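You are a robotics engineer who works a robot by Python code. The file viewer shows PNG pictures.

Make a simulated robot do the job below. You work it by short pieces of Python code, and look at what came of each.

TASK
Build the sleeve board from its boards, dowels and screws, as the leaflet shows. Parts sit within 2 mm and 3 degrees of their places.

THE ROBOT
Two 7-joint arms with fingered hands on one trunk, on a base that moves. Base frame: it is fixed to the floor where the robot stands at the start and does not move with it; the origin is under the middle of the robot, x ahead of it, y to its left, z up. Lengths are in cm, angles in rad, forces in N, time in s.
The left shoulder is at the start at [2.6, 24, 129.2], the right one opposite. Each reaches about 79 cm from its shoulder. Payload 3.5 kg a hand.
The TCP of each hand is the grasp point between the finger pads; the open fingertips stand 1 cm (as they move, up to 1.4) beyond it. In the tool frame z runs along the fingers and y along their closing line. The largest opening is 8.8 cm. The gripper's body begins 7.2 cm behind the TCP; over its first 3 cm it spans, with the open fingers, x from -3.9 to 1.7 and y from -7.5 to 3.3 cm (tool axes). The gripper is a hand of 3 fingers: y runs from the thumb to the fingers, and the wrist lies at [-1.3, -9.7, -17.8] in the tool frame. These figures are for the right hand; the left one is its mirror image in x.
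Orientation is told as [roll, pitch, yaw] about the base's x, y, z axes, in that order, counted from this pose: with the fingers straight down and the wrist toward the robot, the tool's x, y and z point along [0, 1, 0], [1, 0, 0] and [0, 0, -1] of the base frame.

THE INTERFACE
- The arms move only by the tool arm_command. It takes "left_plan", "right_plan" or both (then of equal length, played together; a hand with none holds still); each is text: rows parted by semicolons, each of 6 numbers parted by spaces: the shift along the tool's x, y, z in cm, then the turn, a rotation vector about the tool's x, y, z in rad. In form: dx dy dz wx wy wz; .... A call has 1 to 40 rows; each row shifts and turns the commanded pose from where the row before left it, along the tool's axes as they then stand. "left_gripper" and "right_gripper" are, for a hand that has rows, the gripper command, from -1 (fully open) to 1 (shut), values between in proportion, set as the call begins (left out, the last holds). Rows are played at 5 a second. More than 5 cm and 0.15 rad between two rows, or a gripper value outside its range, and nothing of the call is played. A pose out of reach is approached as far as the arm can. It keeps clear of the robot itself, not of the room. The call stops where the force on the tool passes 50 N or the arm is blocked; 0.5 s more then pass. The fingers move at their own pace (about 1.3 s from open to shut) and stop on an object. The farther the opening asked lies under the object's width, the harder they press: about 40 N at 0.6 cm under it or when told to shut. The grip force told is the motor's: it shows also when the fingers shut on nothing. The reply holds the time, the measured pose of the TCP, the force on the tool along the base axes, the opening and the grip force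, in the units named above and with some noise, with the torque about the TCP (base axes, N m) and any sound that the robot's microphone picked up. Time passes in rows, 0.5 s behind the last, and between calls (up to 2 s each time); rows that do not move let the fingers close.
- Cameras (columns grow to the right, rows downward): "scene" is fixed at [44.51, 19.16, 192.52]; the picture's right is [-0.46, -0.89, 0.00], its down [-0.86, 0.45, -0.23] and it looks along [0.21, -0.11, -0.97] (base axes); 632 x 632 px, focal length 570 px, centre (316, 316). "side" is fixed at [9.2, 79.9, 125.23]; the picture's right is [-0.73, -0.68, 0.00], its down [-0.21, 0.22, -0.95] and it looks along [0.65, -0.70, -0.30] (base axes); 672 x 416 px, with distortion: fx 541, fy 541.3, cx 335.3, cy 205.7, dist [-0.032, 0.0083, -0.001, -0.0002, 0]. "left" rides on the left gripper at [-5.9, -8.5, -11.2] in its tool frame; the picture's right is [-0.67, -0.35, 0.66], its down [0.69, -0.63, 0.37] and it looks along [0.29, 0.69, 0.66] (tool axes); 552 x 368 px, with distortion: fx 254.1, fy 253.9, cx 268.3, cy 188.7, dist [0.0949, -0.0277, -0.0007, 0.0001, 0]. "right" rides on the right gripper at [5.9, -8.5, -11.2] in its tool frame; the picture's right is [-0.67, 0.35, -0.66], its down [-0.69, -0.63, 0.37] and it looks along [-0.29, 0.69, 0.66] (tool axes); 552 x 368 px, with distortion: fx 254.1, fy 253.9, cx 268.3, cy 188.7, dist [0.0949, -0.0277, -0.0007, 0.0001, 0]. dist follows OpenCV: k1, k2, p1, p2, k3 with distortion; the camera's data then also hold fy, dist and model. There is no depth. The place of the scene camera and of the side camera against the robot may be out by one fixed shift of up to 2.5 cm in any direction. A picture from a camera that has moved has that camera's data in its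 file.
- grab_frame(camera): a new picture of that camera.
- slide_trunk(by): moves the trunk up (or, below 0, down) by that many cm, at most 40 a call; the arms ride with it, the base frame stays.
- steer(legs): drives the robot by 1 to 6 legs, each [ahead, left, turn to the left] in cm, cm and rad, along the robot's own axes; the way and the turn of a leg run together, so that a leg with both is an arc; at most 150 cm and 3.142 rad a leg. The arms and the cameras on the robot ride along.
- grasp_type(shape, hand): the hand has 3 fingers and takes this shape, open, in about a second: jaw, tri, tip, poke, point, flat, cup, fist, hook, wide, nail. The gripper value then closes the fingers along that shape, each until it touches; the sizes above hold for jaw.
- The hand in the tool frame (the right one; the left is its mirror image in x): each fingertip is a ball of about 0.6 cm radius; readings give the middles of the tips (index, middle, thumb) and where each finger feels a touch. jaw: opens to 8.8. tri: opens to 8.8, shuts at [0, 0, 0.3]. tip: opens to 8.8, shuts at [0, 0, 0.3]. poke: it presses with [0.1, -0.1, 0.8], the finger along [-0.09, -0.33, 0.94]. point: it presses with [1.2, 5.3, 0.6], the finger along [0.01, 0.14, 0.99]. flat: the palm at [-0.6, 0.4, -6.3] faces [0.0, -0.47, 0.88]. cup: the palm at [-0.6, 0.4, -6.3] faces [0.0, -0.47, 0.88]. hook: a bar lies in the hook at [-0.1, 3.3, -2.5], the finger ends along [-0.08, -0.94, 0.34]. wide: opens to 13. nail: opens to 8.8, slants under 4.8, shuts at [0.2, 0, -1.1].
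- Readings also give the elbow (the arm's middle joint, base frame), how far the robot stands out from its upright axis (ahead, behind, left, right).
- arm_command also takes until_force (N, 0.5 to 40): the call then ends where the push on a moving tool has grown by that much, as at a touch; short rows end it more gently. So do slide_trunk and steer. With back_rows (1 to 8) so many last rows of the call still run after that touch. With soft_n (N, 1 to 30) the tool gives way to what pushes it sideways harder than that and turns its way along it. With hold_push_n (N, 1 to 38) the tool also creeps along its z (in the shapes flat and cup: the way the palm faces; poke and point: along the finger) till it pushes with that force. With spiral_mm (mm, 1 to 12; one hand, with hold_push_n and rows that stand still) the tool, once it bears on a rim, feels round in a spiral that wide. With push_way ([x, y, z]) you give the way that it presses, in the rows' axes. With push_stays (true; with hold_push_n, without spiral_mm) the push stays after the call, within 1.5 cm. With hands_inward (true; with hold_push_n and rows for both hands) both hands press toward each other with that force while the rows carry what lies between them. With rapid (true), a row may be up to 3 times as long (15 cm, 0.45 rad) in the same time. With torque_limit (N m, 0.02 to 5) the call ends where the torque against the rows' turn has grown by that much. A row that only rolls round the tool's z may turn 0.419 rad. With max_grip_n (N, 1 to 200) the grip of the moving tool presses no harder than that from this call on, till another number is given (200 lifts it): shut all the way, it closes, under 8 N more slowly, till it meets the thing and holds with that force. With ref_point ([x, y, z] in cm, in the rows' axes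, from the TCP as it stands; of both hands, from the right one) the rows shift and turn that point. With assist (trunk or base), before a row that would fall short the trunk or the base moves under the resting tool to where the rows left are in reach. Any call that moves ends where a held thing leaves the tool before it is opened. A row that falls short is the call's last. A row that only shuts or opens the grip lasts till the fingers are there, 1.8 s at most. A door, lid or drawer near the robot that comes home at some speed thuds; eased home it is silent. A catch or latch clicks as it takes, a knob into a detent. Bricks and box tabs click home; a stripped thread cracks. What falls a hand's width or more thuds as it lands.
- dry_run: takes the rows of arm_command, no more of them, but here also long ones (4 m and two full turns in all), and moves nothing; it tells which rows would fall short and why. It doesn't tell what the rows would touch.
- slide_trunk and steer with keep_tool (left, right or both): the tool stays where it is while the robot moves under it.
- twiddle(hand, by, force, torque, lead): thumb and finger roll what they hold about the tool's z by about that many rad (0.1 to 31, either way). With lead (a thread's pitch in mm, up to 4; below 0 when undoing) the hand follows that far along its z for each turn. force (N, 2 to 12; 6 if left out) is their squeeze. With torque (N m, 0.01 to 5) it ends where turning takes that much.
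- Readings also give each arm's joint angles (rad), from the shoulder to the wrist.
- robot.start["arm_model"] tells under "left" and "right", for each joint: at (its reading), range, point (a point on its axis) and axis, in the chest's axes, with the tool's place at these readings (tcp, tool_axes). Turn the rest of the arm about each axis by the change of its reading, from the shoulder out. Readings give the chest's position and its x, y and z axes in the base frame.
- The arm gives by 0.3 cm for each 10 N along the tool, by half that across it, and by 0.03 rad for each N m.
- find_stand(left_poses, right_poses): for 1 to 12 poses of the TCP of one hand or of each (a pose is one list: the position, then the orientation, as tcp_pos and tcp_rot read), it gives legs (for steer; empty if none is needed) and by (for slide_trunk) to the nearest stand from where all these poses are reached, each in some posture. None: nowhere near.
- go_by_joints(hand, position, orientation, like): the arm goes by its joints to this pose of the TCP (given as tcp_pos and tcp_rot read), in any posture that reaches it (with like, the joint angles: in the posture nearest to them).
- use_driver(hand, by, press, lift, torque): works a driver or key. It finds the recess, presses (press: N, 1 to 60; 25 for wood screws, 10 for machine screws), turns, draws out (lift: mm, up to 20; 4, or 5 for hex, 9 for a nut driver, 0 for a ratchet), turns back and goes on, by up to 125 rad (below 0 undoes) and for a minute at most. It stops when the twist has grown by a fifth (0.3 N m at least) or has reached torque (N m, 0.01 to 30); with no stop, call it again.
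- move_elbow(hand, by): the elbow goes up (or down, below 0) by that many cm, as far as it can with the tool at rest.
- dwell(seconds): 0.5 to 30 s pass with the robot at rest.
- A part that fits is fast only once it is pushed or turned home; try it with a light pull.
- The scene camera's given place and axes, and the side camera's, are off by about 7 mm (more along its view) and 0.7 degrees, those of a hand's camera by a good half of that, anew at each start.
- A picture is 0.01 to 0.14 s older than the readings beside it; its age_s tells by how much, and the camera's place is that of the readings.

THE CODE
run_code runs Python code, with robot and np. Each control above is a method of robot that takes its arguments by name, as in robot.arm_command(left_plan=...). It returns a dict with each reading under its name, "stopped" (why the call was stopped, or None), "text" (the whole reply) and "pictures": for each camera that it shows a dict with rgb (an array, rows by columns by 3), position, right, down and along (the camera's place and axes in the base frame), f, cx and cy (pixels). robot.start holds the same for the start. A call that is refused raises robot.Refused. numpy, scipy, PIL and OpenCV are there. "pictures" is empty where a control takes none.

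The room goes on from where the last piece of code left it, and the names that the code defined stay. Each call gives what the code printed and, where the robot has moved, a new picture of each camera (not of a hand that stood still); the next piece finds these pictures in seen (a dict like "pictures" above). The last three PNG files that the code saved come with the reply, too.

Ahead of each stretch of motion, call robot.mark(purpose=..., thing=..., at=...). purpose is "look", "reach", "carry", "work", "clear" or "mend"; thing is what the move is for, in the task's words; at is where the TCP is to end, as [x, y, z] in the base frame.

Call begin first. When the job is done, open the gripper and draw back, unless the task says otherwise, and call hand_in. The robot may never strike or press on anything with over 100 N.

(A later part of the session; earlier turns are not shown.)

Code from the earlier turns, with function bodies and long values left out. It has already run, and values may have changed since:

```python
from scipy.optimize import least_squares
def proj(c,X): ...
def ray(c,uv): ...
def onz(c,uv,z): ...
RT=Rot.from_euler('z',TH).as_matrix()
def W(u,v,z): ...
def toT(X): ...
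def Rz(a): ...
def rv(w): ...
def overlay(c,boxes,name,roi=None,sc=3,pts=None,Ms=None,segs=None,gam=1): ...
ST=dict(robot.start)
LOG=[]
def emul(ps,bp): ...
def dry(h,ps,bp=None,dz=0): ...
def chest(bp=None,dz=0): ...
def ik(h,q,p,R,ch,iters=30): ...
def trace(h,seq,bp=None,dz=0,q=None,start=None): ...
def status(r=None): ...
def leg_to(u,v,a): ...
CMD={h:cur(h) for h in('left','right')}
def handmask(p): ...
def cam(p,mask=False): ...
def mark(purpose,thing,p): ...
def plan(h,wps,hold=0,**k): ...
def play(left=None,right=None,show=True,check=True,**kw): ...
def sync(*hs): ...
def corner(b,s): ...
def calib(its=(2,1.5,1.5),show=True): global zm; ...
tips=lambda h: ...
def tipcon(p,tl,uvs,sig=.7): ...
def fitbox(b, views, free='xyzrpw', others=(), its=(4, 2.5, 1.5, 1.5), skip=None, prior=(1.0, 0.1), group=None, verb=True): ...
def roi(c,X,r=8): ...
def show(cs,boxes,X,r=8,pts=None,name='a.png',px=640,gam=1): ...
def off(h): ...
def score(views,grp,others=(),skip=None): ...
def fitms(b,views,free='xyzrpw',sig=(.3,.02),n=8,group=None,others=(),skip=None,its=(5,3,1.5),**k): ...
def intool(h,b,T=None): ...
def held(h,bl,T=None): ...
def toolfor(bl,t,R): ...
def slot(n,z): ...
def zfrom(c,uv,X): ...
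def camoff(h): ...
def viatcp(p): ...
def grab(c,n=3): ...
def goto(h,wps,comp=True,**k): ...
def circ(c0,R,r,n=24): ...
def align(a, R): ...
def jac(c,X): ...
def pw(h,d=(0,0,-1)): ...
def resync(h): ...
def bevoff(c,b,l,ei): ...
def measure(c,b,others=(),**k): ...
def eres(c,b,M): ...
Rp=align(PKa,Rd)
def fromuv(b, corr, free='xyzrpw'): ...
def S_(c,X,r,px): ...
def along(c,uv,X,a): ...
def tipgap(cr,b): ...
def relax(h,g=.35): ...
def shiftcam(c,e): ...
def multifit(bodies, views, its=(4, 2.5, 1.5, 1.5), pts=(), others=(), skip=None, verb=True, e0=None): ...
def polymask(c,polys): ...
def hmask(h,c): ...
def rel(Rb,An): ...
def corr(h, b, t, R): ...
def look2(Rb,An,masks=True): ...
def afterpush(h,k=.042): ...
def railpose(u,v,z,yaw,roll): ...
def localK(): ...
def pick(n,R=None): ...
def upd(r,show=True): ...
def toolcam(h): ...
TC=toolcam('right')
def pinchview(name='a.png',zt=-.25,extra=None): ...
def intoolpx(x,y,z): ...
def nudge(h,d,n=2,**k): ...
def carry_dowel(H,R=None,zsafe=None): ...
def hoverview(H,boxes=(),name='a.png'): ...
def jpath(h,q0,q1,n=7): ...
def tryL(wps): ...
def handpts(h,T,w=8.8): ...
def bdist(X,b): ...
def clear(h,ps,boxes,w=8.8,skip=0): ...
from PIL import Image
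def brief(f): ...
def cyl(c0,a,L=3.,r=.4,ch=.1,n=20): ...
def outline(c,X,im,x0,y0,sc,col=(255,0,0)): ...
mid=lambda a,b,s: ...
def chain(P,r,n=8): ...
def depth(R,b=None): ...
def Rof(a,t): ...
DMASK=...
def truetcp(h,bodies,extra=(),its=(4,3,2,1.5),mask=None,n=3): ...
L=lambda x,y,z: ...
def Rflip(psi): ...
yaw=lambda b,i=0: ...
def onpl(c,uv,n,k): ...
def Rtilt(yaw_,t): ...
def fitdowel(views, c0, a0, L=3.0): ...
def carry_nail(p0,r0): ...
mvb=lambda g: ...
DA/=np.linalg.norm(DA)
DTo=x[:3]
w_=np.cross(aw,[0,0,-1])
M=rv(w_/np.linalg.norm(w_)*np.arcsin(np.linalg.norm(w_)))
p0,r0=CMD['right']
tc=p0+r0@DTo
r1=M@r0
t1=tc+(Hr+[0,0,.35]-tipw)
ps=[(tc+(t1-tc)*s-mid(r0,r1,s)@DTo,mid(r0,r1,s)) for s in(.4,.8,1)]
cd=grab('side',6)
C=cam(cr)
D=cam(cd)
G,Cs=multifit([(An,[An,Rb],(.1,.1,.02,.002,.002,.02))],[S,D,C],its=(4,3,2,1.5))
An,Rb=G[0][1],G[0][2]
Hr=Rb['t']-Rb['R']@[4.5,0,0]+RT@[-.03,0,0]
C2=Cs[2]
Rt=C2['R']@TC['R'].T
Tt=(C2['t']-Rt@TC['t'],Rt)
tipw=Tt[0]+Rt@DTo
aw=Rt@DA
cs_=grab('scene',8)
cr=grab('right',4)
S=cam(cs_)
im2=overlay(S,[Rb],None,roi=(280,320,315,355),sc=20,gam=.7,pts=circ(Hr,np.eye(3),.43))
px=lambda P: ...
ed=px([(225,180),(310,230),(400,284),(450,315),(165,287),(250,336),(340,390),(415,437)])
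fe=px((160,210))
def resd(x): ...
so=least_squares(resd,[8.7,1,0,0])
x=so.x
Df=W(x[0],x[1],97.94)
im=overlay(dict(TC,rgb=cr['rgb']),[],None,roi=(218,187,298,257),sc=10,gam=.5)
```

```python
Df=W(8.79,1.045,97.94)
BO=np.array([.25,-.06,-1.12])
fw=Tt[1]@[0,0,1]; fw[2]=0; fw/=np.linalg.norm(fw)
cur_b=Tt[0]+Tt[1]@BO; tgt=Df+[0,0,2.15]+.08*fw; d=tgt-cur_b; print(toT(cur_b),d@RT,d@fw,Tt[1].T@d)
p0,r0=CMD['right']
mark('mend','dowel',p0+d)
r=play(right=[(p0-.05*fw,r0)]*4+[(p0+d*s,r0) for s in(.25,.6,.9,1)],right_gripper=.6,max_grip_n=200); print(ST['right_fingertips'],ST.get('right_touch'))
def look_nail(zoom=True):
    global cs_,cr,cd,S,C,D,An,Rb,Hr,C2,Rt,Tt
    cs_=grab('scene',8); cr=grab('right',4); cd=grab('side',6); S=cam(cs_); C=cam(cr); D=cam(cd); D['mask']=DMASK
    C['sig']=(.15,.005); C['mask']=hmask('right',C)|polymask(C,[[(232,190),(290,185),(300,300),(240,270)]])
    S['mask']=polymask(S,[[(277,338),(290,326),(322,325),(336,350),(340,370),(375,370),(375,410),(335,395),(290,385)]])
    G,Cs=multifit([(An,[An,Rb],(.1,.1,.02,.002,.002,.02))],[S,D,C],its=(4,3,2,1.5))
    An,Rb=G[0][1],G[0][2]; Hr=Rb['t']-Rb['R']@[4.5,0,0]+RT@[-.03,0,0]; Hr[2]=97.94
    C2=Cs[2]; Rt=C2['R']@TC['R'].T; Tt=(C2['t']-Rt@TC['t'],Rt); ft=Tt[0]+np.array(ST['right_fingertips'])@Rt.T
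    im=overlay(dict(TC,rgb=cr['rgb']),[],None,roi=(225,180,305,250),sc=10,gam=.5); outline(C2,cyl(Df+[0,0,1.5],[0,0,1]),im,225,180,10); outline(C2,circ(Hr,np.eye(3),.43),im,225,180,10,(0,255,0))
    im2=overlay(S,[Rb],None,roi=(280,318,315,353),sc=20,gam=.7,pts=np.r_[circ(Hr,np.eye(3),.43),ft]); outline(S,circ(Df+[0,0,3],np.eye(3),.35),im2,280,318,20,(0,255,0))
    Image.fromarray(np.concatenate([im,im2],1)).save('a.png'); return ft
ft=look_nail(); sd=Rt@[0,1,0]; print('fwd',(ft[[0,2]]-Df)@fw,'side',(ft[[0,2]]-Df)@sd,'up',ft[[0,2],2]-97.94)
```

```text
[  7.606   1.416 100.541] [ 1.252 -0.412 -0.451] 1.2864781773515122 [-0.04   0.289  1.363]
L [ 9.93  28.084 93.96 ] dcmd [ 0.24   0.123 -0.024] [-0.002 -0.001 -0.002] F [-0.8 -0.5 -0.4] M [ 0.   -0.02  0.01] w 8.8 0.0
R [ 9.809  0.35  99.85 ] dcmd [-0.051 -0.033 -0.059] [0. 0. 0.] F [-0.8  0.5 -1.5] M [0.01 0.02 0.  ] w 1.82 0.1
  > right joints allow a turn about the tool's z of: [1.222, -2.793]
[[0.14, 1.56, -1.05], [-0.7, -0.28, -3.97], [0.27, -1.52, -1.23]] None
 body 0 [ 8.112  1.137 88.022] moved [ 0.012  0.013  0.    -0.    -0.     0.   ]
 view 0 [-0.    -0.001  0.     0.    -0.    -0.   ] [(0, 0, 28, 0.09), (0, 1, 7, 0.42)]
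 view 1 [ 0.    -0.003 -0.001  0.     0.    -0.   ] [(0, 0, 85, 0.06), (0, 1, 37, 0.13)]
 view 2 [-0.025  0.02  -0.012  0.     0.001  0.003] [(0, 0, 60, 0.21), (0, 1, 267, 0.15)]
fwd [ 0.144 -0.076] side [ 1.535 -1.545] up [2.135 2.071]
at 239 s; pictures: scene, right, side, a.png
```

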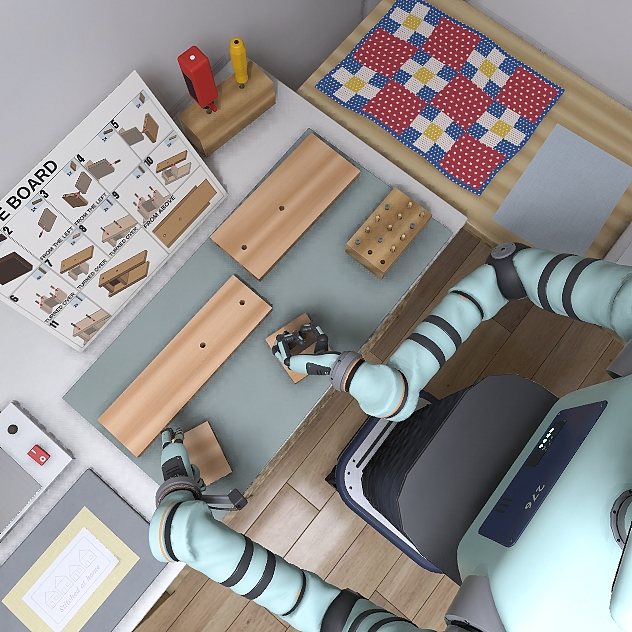

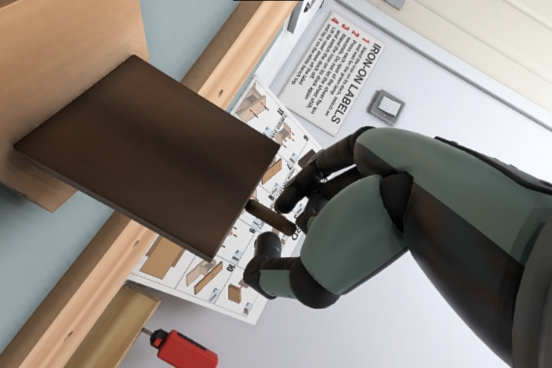

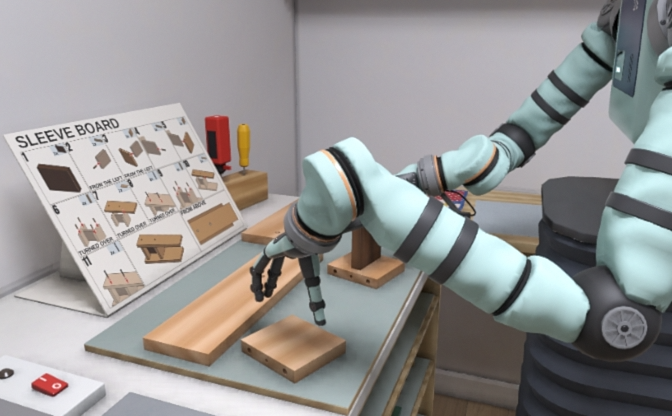

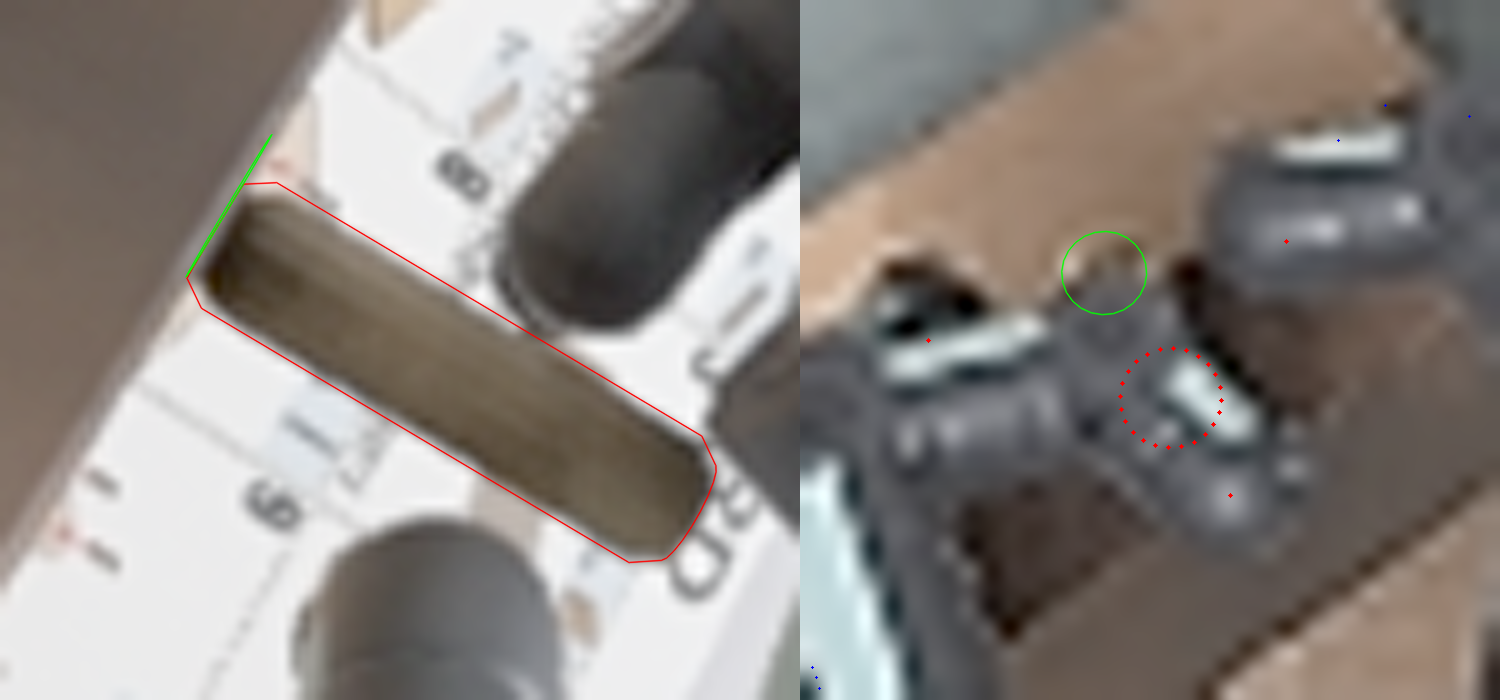

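```python
r=play(right=[CMD['right']],right_gripper=1,max_grip_n=4); print(ST['right_fingertips'],ST.get('right_touch'))
ft=look_nail(); print('fwd',(ft[[0,2]]-Df)@fw,'side',(ft[[0,2]]-Df)@sd,'up',ft[[0,2],2]-97.94, toT(Hr))
```

```text
L [ 9.93  28.084 93.96 ] dcmd [ 0.24   0.123 -0.024] [-0.002 -0.001 -0.002] F [ 0.4 -0.1  0.4] M [0.02 0.   0.01] w 8.8 0.1
R [ 9.814  0.261 99.84 ] dcmd [-0.045 -0.123 -0.069] [0. 0. 0.] F [ 0.2 -1.8 -0.2] M [-0.01 -0.03  0.02] w 0.39 4.5
  > right_touch: [-, -, [0.37, -0.5, -1.62]]
  > right joints allow a turn about the tool's z of: [1.222, -2.793]
[[0.38, 0.44, -1.17], [-0.68, -0.3, -4.52], [0.14, -0.86, -1.21]] [None, None, [0.37, -0.5, -1.62]]
 body 0 [ 8.116  1.132 88.023] moved [ 0.005 -0.005  0.001 -0.002 -0.     0.002]
 view 0 [-0.     0.002  0.001  0.    -0.    -0.   ] [(0, 0, 27, 0.06), (0, 1, 4, 0.43)]
 view 1 [ 0.    -0.003 -0.003  0.     0.    -0.   ] [(0, 0, 82, 0.06), (0, 1, 34, 0.18)]
 view 2 [-0.011  0.026  0.005  0.007  0.     0.004] [(0, 0, 61, 0.32), (0, 1, 259, 0.15)]
fwd [0.005 0.052] side [ 0.349 -0.952] up [1.981 2.208] [ 8.147  1.119 97.94 ]
at 240 s; pictures: scene, right, side, a.png
```

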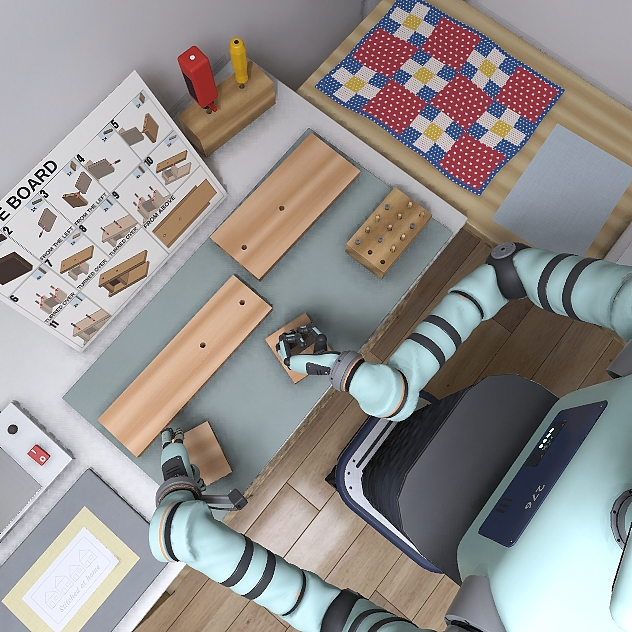

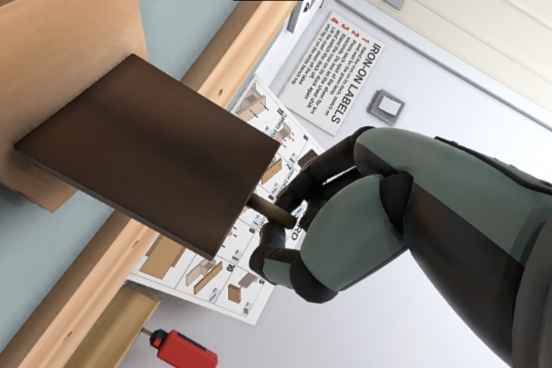

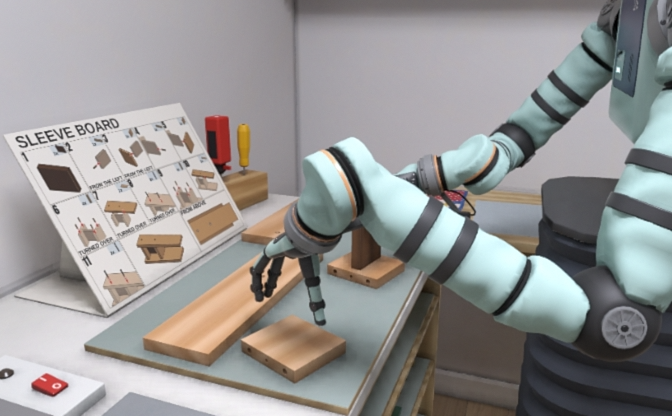

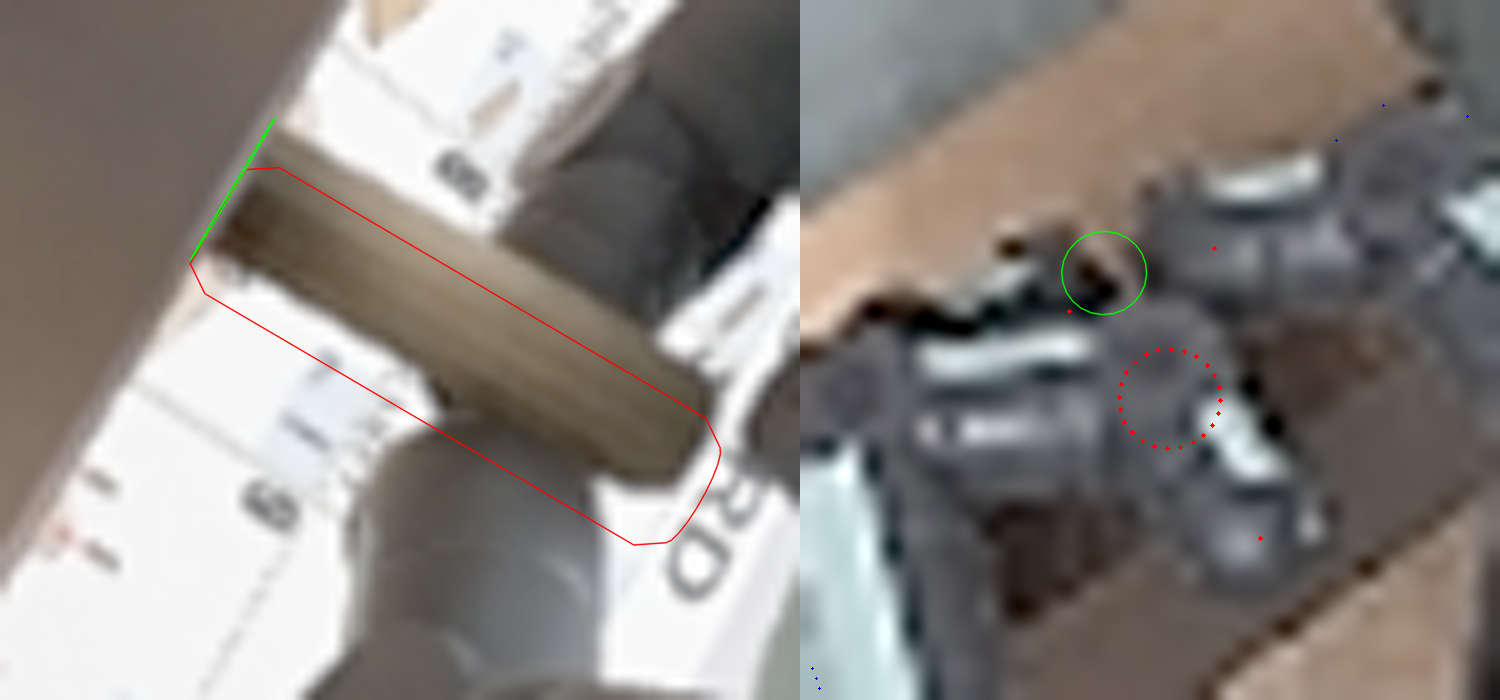

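```python
px=lambda P:np.array(P,float)/10+[225,180]
ed=px([(290,133),(400,190),(490,238),(640,328),(255,282),(340,328),(415,372)]); te=px((682,438))
th=Tt[0]+Rt@[.37,-.5,-1.62]
def resd(x):
    t=W(x[0],x[1],97.94); a=RT@np.array([x[2],x[3],1]); a/=np.linalg.norm(a); r=[]
    for uv in ed:
        d=ray(C2,[uv])[0]; n=np.cross(d,a); n/=np.linalg.norm(n); r.append((abs((C2['t']-t)@n)-.375)/.02)
    r+=list((proj(C2,t+(3-x[4])*a)[0]-te)/1.)+[x[2]/.15,x[3]/.15,(np.linalg.norm(np.cross(th-t,a))-.38)/.08]
    return np.array(r)
so=least_squares(resd,[8.15,1.1,0,0,.2]); x=so.x; print(x,so.fun.round(1),np.sqrt(np.diag(np.linalg.inv(so.jac.T@so.jac))),toT(Hr),toT(th))
def r2(y): return resd(np.r_[toT(Hr)[:2]+y[3:]*.05,y[:3]]).tolist()+list(y[3:])
so=least_squares(r2,np.zeros(5)); print('with the foot in the hole',so.x,so.cost)
print(toT(Tt[0]+np.array(ST['right_fingertips'])@Rt.T))
overlay(dict(TC,rgb=cr['rgb']),[],'a.png',roi=(230,170,340,260),sc=10,gam=.45); None
```

```text
[7.812 1.086 0.06  0.031 0.341] [-0.5  0.6  1.2 -0.1  0.2  0.   0.6  0.2 -0.3  0.4  0.2  0.9] [0.27  0.045 0.13  0.025 0.084] [ 8.147  1.119 97.94 ] [  8.13    0.746 100.084]
with the foot in the hole [-0.064  0.012  0.343 -0.286  0.344] 2.5147249286857876
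[[  8.971   1.339  99.921]
 [  6.225   2.101 102.105]
 [  8.344   0.197 100.148]]
at 240 s; pictures: a.png
```

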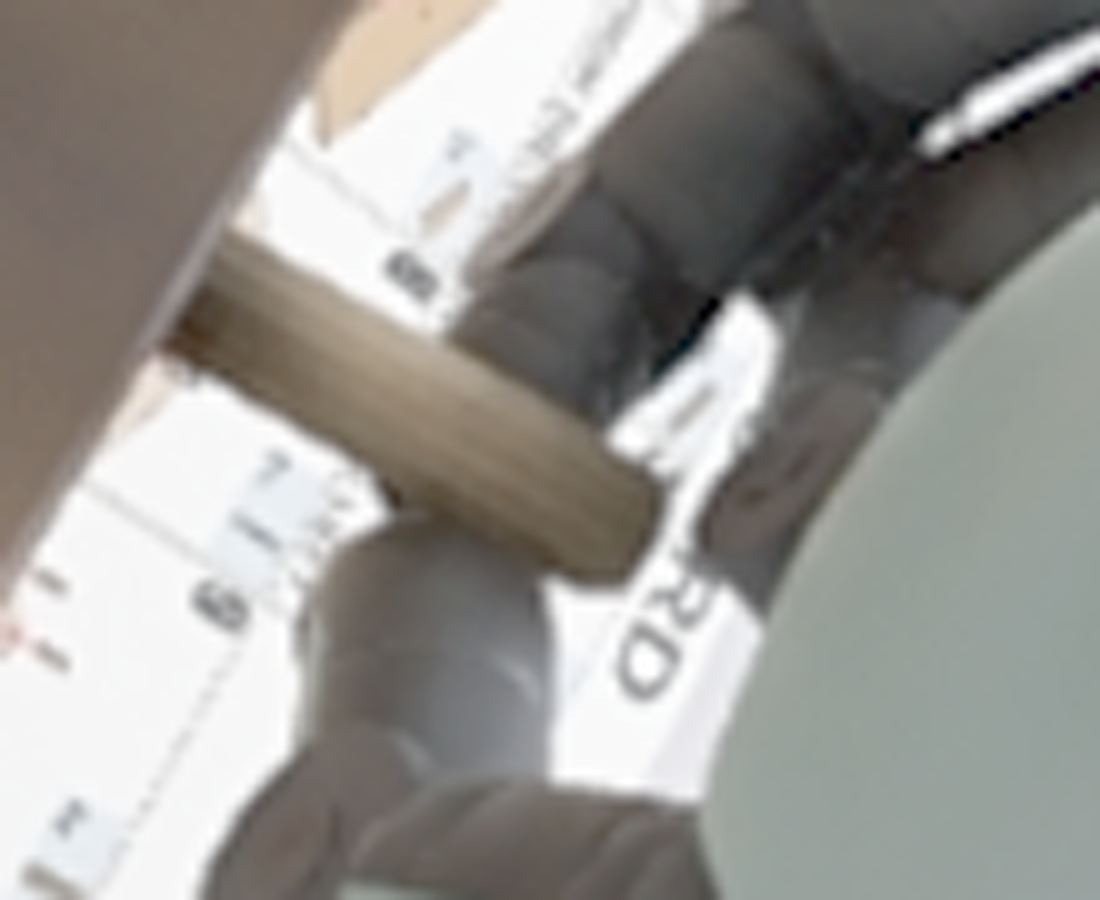

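```python
for l in LOG:
    if l.get('right_shape')=='poke': print(round(l['clock'],1),l['right_fingertips'],l.get('right_touch'),np.round(toT(l['right_tcp_pos']),2),np.round(np.array(l['right_contact_force'])@RT,1),l['right_grip_width'],(l.get('stopped') or '')[:50])
Rp2=Rz(.7)@Rp; PB=np.array([.08,.3,.3]); p0,r0=CMD['right']
ph=Hr+[0,0,2.66+.6+2.2]-Rp2@PB
ps=[(p0,r0)]*2+plan('right',[(p0+[0,0,2.6],r0),(ph+[0,0,.8],mid(r0,Rp2,.6)),(ph,Rp2)],v=1.4,w=.13,blend=1.,ease=1.5)
print(len(ps)); trace('right',[(ph,Rp2)])
mark('clear','dowel',ph)
r=play(right=ps,right_gripper=.35,max_grip_n=200)
```

```text
70.6 [[0.03, 0.32, 0.31], [-0.8, -0.2, -3.81], [0.85, 0.2, -3.23]] None [  6.6   -8.3  102.29] [0.6 0.3 0.4] 0.01 
72.2 [[0.17, 0.14, 0.34], [-0.86, -0.29, -3.91], [0.47, -0.28, -3.47]] None [ 6.57 -8.03 99.55] [-0.5 -0.5  0. ] 0.01 
74.3 [[0.17, 0.14, 0.34], [-0.86, -0.29, -3.91], [0.47, -0.28, -3.47]] [[0.13, -0.01, 0.58], None, None] [ 6.68 -8.01 98.92] [-0.1  0.8 13.2] 0.01 
76.6 [[0.19, -0.09, 0.22], [-0.86, -0.29, -3.91], [0.47, -0.28, -3.47]] [[0.07, 0.01, 0.56], None, None] [ 6.62 -8.02 98.12] [ 2.5 -1.7  4.5] 0.01 stopped in row 9 (right hand): the force on the to
78.9 [[0.15, 0.21, 0.35], [-0.86, -0.29, -3.91], [0.47, -0.28, -3.47]] [[0.21, 0.21, 0.22], None, None] [ 6.46 -7.86 97.49] [ 1.9  0.1 31.8] 0.01 
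80.8 [[0.21, 0.04, 0.17], [-0.86, -0.29, -3.91], [0.47, -0.28, -3.47]] [[0.23, 0.06, 0.16], None, None] [ 6.41 -7.97 97.26] [ 2.1 -1.5 38.5] 0.01 
82.8 [[0.15, -0.31, 0.13], [-0.86, -0.29, -3.91], [0.43, -0.26, -3.38]] None [  7.03  -7.1  100.52] [ 0.4 -0.5  0.3] 0.01 
16
[ 0.47  0.35 -0.62  2.06  0.81 -1.37  0.72] 0.00 0.000 elbow [-17. -32. 104.] wrist [ -2. -11. 117.]
L [ 9.927 28.052 93.96 ] dcmd [ 0.237  0.091 -0.024] [-0.001 -0.001 -0.002] F [-0.4  1.1  0.5] M [ 0.04 -0.02 -0.02] w 8.8 0.1
R [  7.976   0.64  103.47 ] dcmd [ 0.055 -0.155 -0.106] [-0.002  0.004 -0.002] F [ 0.4 -1.3  0. ] M [-0.01 -0.01 -0.01] w 2.95 0.0
  > right joints allow a turn about the tool's z of: [0.698, -4.712]
at 244 s; pictures: scene, right, side
```

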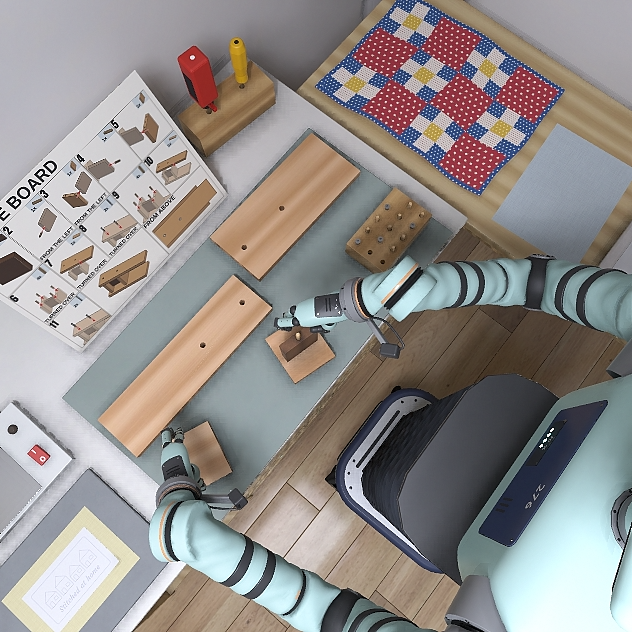

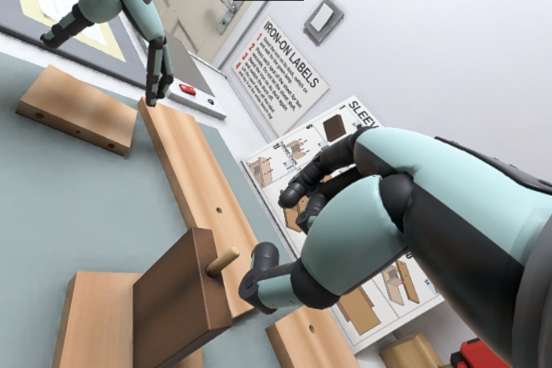

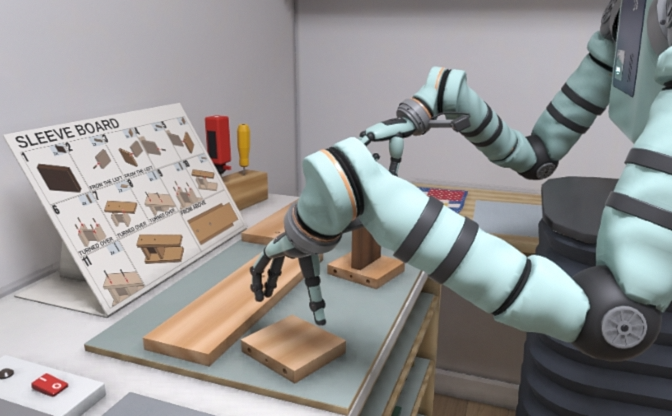

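```python
mark('work','dowel',Hr+[0,0,1.6])
upd(robot.grasp_type(shape='poke',hand='right'),False); print(ST['right_fingertips'])
def look_T(smask=None,hm=None):
    global cs_,cr,cd,S,C,D,An,Rb,Hr,C2,Rt,Tt
    cs_=grab('scene',6); cr=grab('right',4); cd=grab('side',6); S=cam(cs_); C=cam(cr); D=cam(cd); D['mask']=DMASK
    C['sig']=(.15,.005); C['mask']=hmask('right',C)|polymask(C,hm or [])
    S['mask']=polymask(S,smask or [])
    G,Cs=multifit([(An,[An],(.1,.1,.02,.002,.002,.02)),(Rb,[Rb],(.1,.1,.03,.003,.003,.02))],[S,D,C],its=(4,3,2,1.5))
    An,Rb=G[0][1],G[1][1]; Hr=Rb['t']-Rb['R']@[4.5,0,0]; Hr[2]=97.94
    C2=Cs[2]; Rt=C2['R']@TC['R'].T; Tt=(C2['t']-Rt@TC['t'],Rt); print('yaws',yaw(An),yaw(Rb,2)-np.pi,'hole',toT(Hr)); return Tt[0]+np.array(ST['right_fingertips'])@Rt.T
ft=look_T([[(272,312),(350,280),(400,340),(380,360),(340,335),(290,335)]],[[(245,200),(320,170),(340,300),(245,300)]])
print('finger over hole',(ft[0]-Hr)@RT)
im=overlay(C2,[Rb],None,roi=(190,200,290,290),sc=8,gam=.7,pts=ft); outline(C2,cyl(Hr+[0,0,1.16],[0,0,1]),im,190,200,8)
im2=overlay(S,[Rb],None,roi=(282,320,318,356),sc=20,gam=.7,pts=ft); outline(S,cyl(Hr+[0,0,1.16],[0,0,1]),im2,282,320,20,(0,255,0))
Image.fromarray(np.concatenate([im,im2],1)).save('a.png')
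```

```text
[[0.17, 0.55, 0.41], [-0.8, -0.16, -3.57], [0.9, -0.01, -3.16]]
 body 0 [ 8.112  1.138 88.017] moved [-0.004  0.006 -0.006 -0.    -0.001  0.007]
 body 1 [ 8.149  1.085 93.447] moved [-0.014 -0.028  0.012 -0.001 -0.001 -0.015]
 view 0 [-0.001 -0.001 -0.001  0.     0.    -0.   ] [(0, 0, 28, 0.14), (1, 0, 47, 0.08)]
 view 1 [ 0.001  0.003 -0.005  0.     0.     0.   ] [(0, 0, 85, 0.08), (1, 0, 34, 0.12)]
 view 2 [0.046 0.024 0.12  0.004 0.003 0.   ] [(0, 0, 75, 0.08), (1, 0, 171, 0.16)]
yaws -0.28904010669916597 -0.25132974702696087 hole [ 8.158  1.094 97.94 ]
finger over hole [0.2   0.201 5.458]
at 246 s; pictures: scene, right, side, a.png
```

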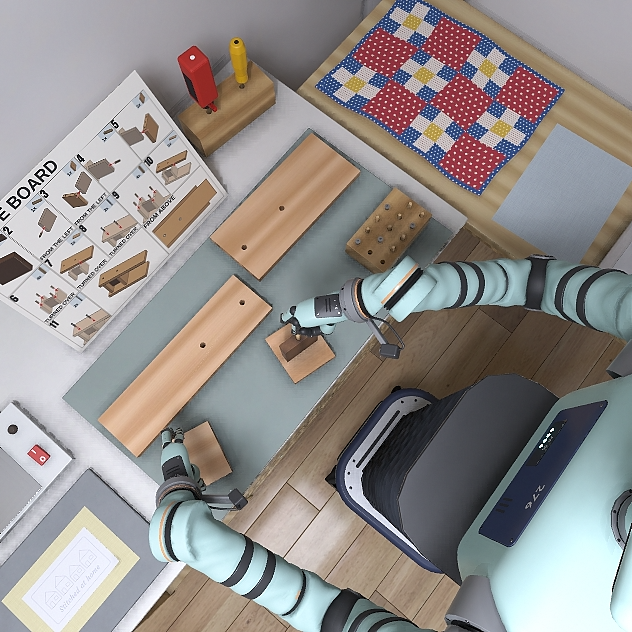

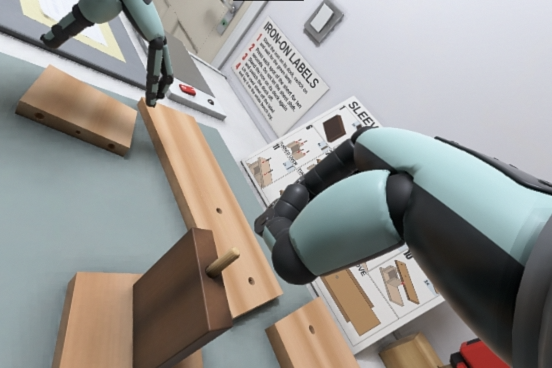

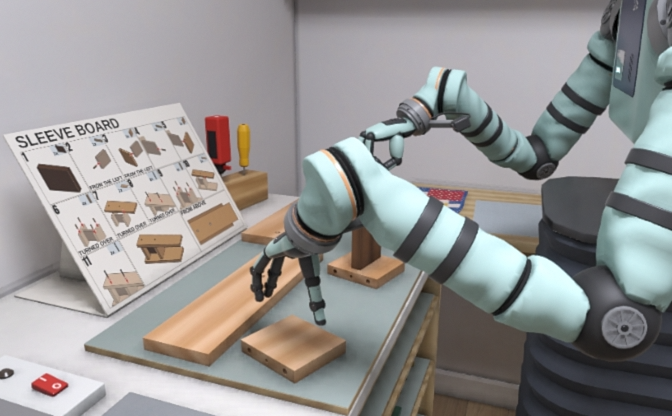

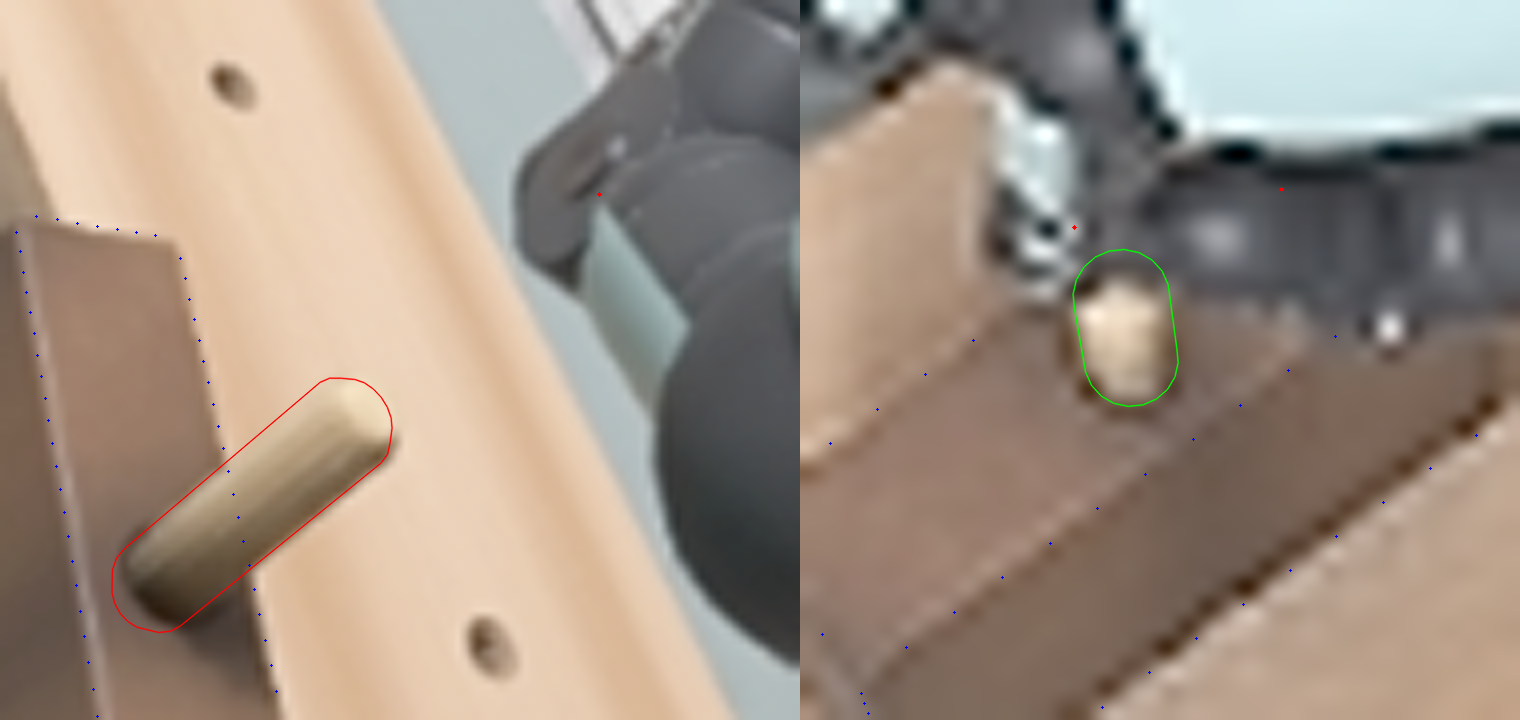

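```python
PB=np.array([.13,.25,.33]); d=Hr+[0,0,2.66+.6]-(Tt[0]+Rt@PB); print(d@RT); p0,r0=CMD['right']
r=play(right=plan('right',[(p0+d*[1,1,.6],r0),(p0+d+[0,0,.15],r0)],v=.7,blend=.3,ease=1.5)); print(ST['right_fingertips'],ST.get('right_touch'))
ft=look_T([[(272,312),(350,280),(400,340),(380,360),(340,335),(290,345)]],[[(245,200),(320,170),(340,300),(245,300)]]); print('finger over hole',(ft[0]-Hr)@RT)
```

```text
[ 0.009  0.03  -2.172]
L [ 9.922 28.065 93.97 ] dcmd [ 0.232  0.104 -0.014] [-0.002 -0.001 -0.002] F [0.1 0.6 0.2] M [ 0.01 -0.02  0.  ] w 8.8 0.0
R [  7.884   0.755 101.44 ] dcmd [-0.047 -0.071 -0.114] [-0.005  0.    -0.002] F [-0.6  0.2  2.1] M [0.02 0.   0.01] w 0.0 0.1
  > right_touch: [[-0.05, 0.1, 0.66], -, -]
  > right joints allow a turn about the tool's z of: [0.698, -4.712]
[[0.26, 0.11, 0.33], [-0.82, -0.26, -3.9], [0.47, -0.21, -3.45]] [[-0.05, 0.1, 0.66], None, None]
 body 0 [ 8.108  1.134 88.013] moved [-0.005 -0.004 -0.003 -0.    -0.    -0.003]
 body 1 [ 8.138  1.09  93.454] moved [-0.011  0.005  0.007 -0.001 -0.    -0.003]
 view 0 [-0.002  0.001 -0.002  0.     0.     0.   ] [(0, 0, 24, 0.13), (1, 0, 32, 0.06)]
 view 1 [-0.     0.003 -0.007  0.     0.    -0.   ] [(0, 0, 85, 0.07), (1, 0, 32, 0.09)]
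 view 2 [ 0.067 -0.061  0.148  0.003  0.002 -0.001] [(0, 0, 88, 0.09), (1, 0, 170, 0.14)]
yaws -0.29156515016723117 -0.25400989953725617 hole [ 8.146  1.104 97.94 ]
finger over hole [-0.236 -0.04   3.378]
at 247 s; pictures: scene, right, side
```

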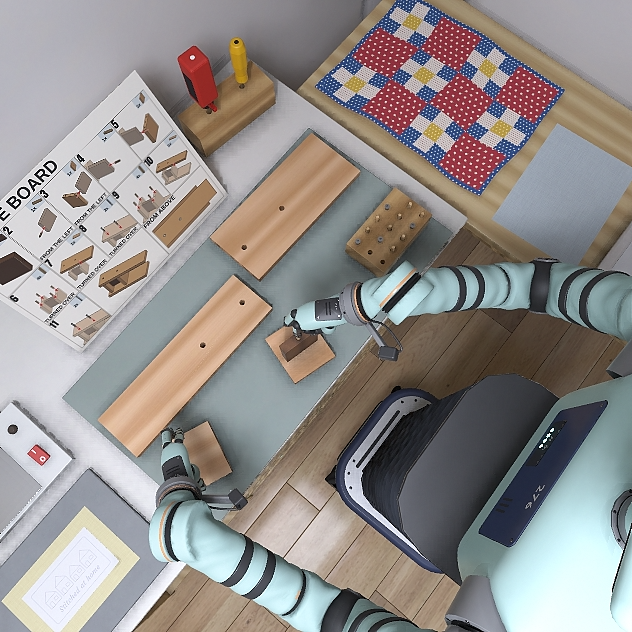

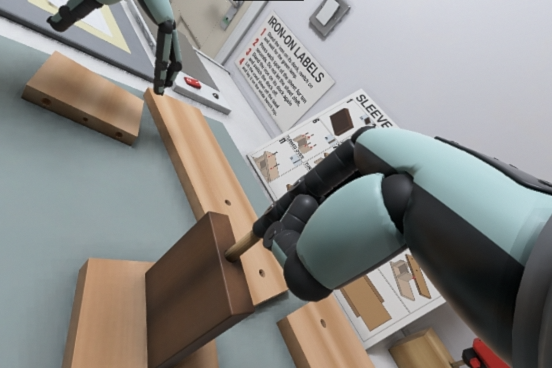

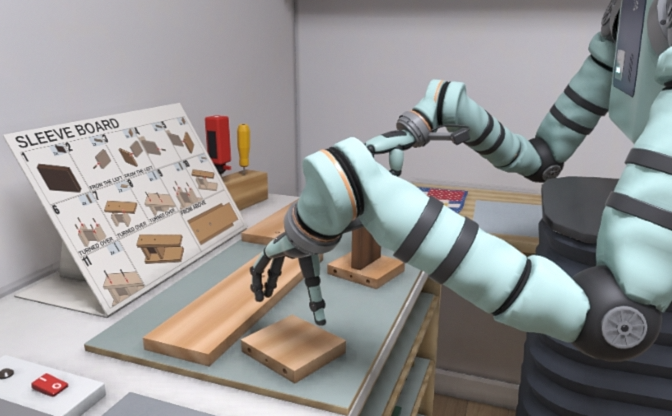

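```python
print((Tt[0]+Rt@ST['right_touch'][0]-Hr)@RT)
p0,r0=CMD['right']; p1=p0+RT@[.1,.03,0]
r=play(right=[(p1,r0)]*12,hold_push_n=37,push_way=pw('right')); print(ST['right_fingertips'],ST.get('right_touch'),ST.get('right_mean force'))
ft=look_T([[(272,312),(350,280),(400,340),(380,360),(340,340),(290,348)]],[[(235,200),(320,170),(340,300),(235,300)]]); print('finger over hole',(ft[0]-Hr)@RT)
show([C2],[Rb],Hr+[0,0,.6],2.5,px=800,gam=.7)
```

```text
[ 0.022 -0.187  3.036]
L [ 9.516 28.031 93.99 ] dcmd [-0.174  0.07   0.006] [-0.001 -0.003 -0.002] F [ 0.8  0.1 -0.7] M [-0.03 -0.03  0.01] w 8.8 0.1
R [ 7.925  0.825 99.65 ] dcmd [-0.106 -0.031 -1.904] [ 0.008 -0.01  -0.004] F [ 1.3 -0.1 36. ] M [ 0.04 -0.03  0.03] w 0.0 0.1
  > right_touch: [[0.16, 0.04, 0.53], -, -]
  > right joints allow a turn about the tool's z of: [0.698, -4.887]
[[0.26, 0.11, 0.33], [-0.82, -0.26, -3.9], [0.52, -0.32, -3.34]] [[0.16, 0.04, 0.53], None, None] [1.12, 0.32, 27.23]
 body 0 [ 8.108  1.141 88.02 ] moved [ 0.001  0.006  0.006 -0.    -0.    -0.001]
 body 1 [ 8.139  1.075 93.434] moved [ 0.001 -0.016 -0.019 -0.001  0.001  0.001]
 view 0 [ 0.004  0.005 -0.001  0.    -0.     0.   ] [(0, 0, 22, 0.09), (1, 0, 21, 0.05)]
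 view 1 [ 0.002  0.004 -0.004  0.    -0.     0.   ] [(0, 0, 85, 0.07), (1, 0, 32, 0.07)]
 view 2 [-0.087 -0.103  0.195  0.002  0.    -0.001] [(0, 0, 99, 0.1), (1, 0, 142, 0.08)]
yaws -0.2923736012536635 -0.25285025410945616 hole [ 8.15   1.091 97.94 ]
finger over hole [-0.331 -0.016  1.66 ]
at 250 s; pictures: scene, right, side, a.png
```

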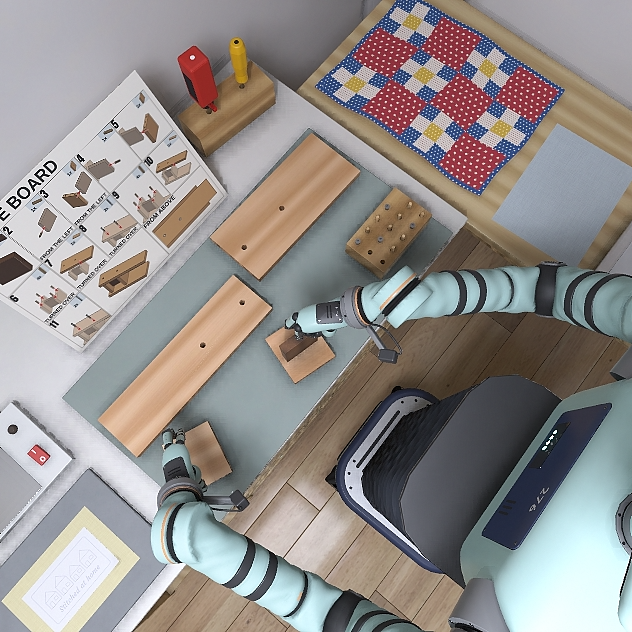

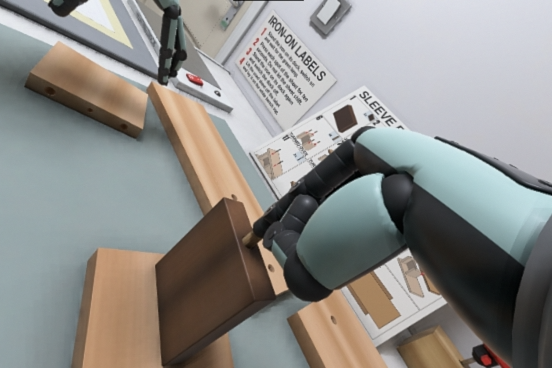

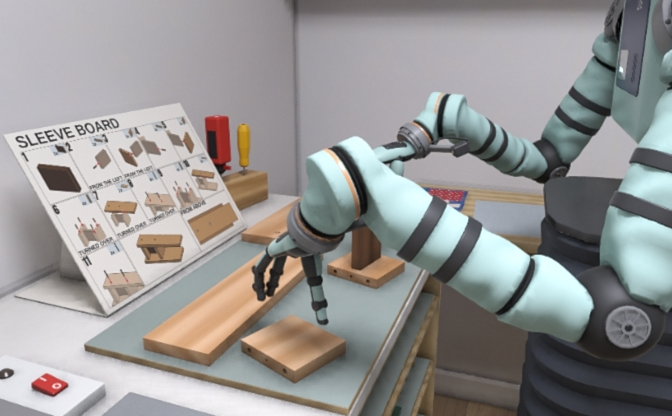

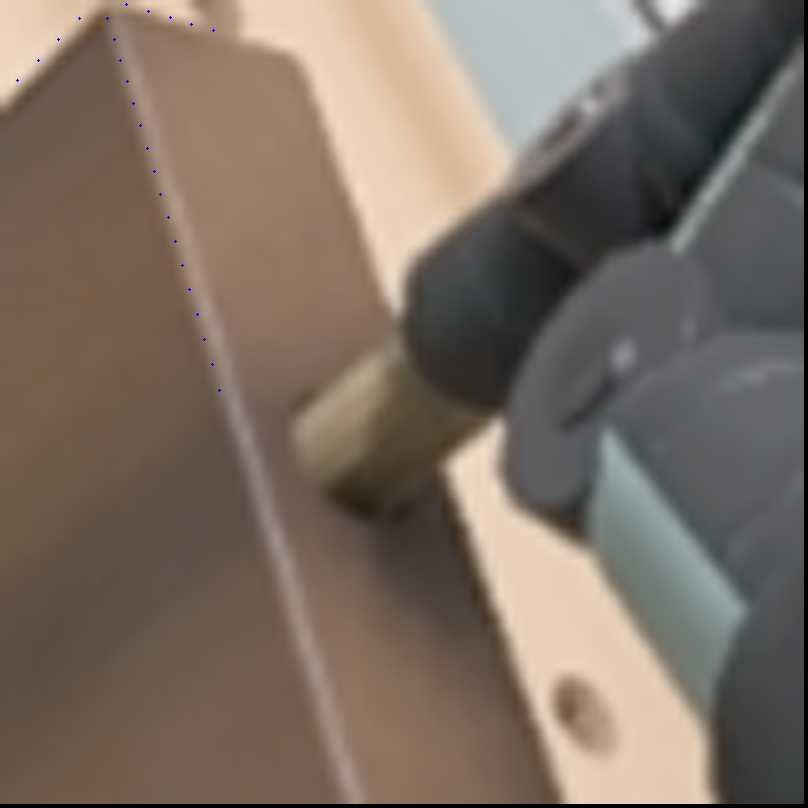

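```python
p0,r0=CMD['right']; p1=p0+RT@[.15,.0,0]
r=play(right=[(p1,r0)]*8,hold_push_n=38,push_way=pw('right')); print(ST['right_fingertips'],ST.get('right_touch'),ST.get('right_mean force'))
ft=look_T([[(272,312),(350,280),(400,340),(380,360),(340,340),(290,348)]],[[(235,200),(320,170),(340,300),(235,300)]]); print('finger over hole',(ft[0]-Hr)@RT)
im=overlay(C2,[Rb],None,roi=(220,200,290,270),sc=11,gam=.6); outline(C2,cyl(Hr+[0,0,1.1-1.5],[0,0,1]),im,220,200,11); Image.fromarray(im).save('a.png')
```

```text
L [ 9.501 27.995 94.23 ] dcmd [-0.19   0.033  0.246] [-0.001 -0.006 -0.002] F [-0.4 -0.5  0. ] M [-0.    0.04 -0.01] w 8.8 0.0
R [ 7.845  0.816 99.6  ] dcmd [-0.336 -0.04  -1.954] [ 0.013 -0.012 -0.001] F [-3.2 -2.4 36.8] M [ 0.11 -0.04 -0.01] w 0.0 0.0
  > right_touch: [[0.04, 0.14, 0.47], -, -]
  > right joints allow a turn about the tool's z of: [0.698, -6.283]
[[0.05, 0.32, 0.3], [-0.82, -0.26, -3.9], [0.48, -0.17, -3.4]] [[0.04, 0.14, 0.47], None, None] [-0.93, -1.82, 37.05]
 body 0 [ 8.109  1.148 88.023] moved [ 0.001  0.008  0.003 -0.    -0.     0.001]
 body 1 [ 8.146  1.08  93.426] moved [ 0.007  0.006 -0.008 -0.     0.001  0.003]
 view 0 [ 0.002  0.003 -0.002  0.    -0.     0.   ] [(0, 0, 22, 0.1), (1, 0, 21, 0.08)]
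 view 1 [ 0.001  0.004 -0.004  0.     0.     0.   ] [(0, 0, 86, 0.07), (1, 0, 33, 0.07)]
 view 2 [-0.062 -0.132  0.133 -0.    -0.001 -0.002] [(0, 0, 100, 0.11), (1, 0, 142, 0.08)]
yaws -0.2916674161949759 -0.2497616372218472 hole [ 8.163  1.098 97.94 ]
finger over hole [-0.105 -0.129  1.634]
at 252 s; pictures: scene, side, a.png
```

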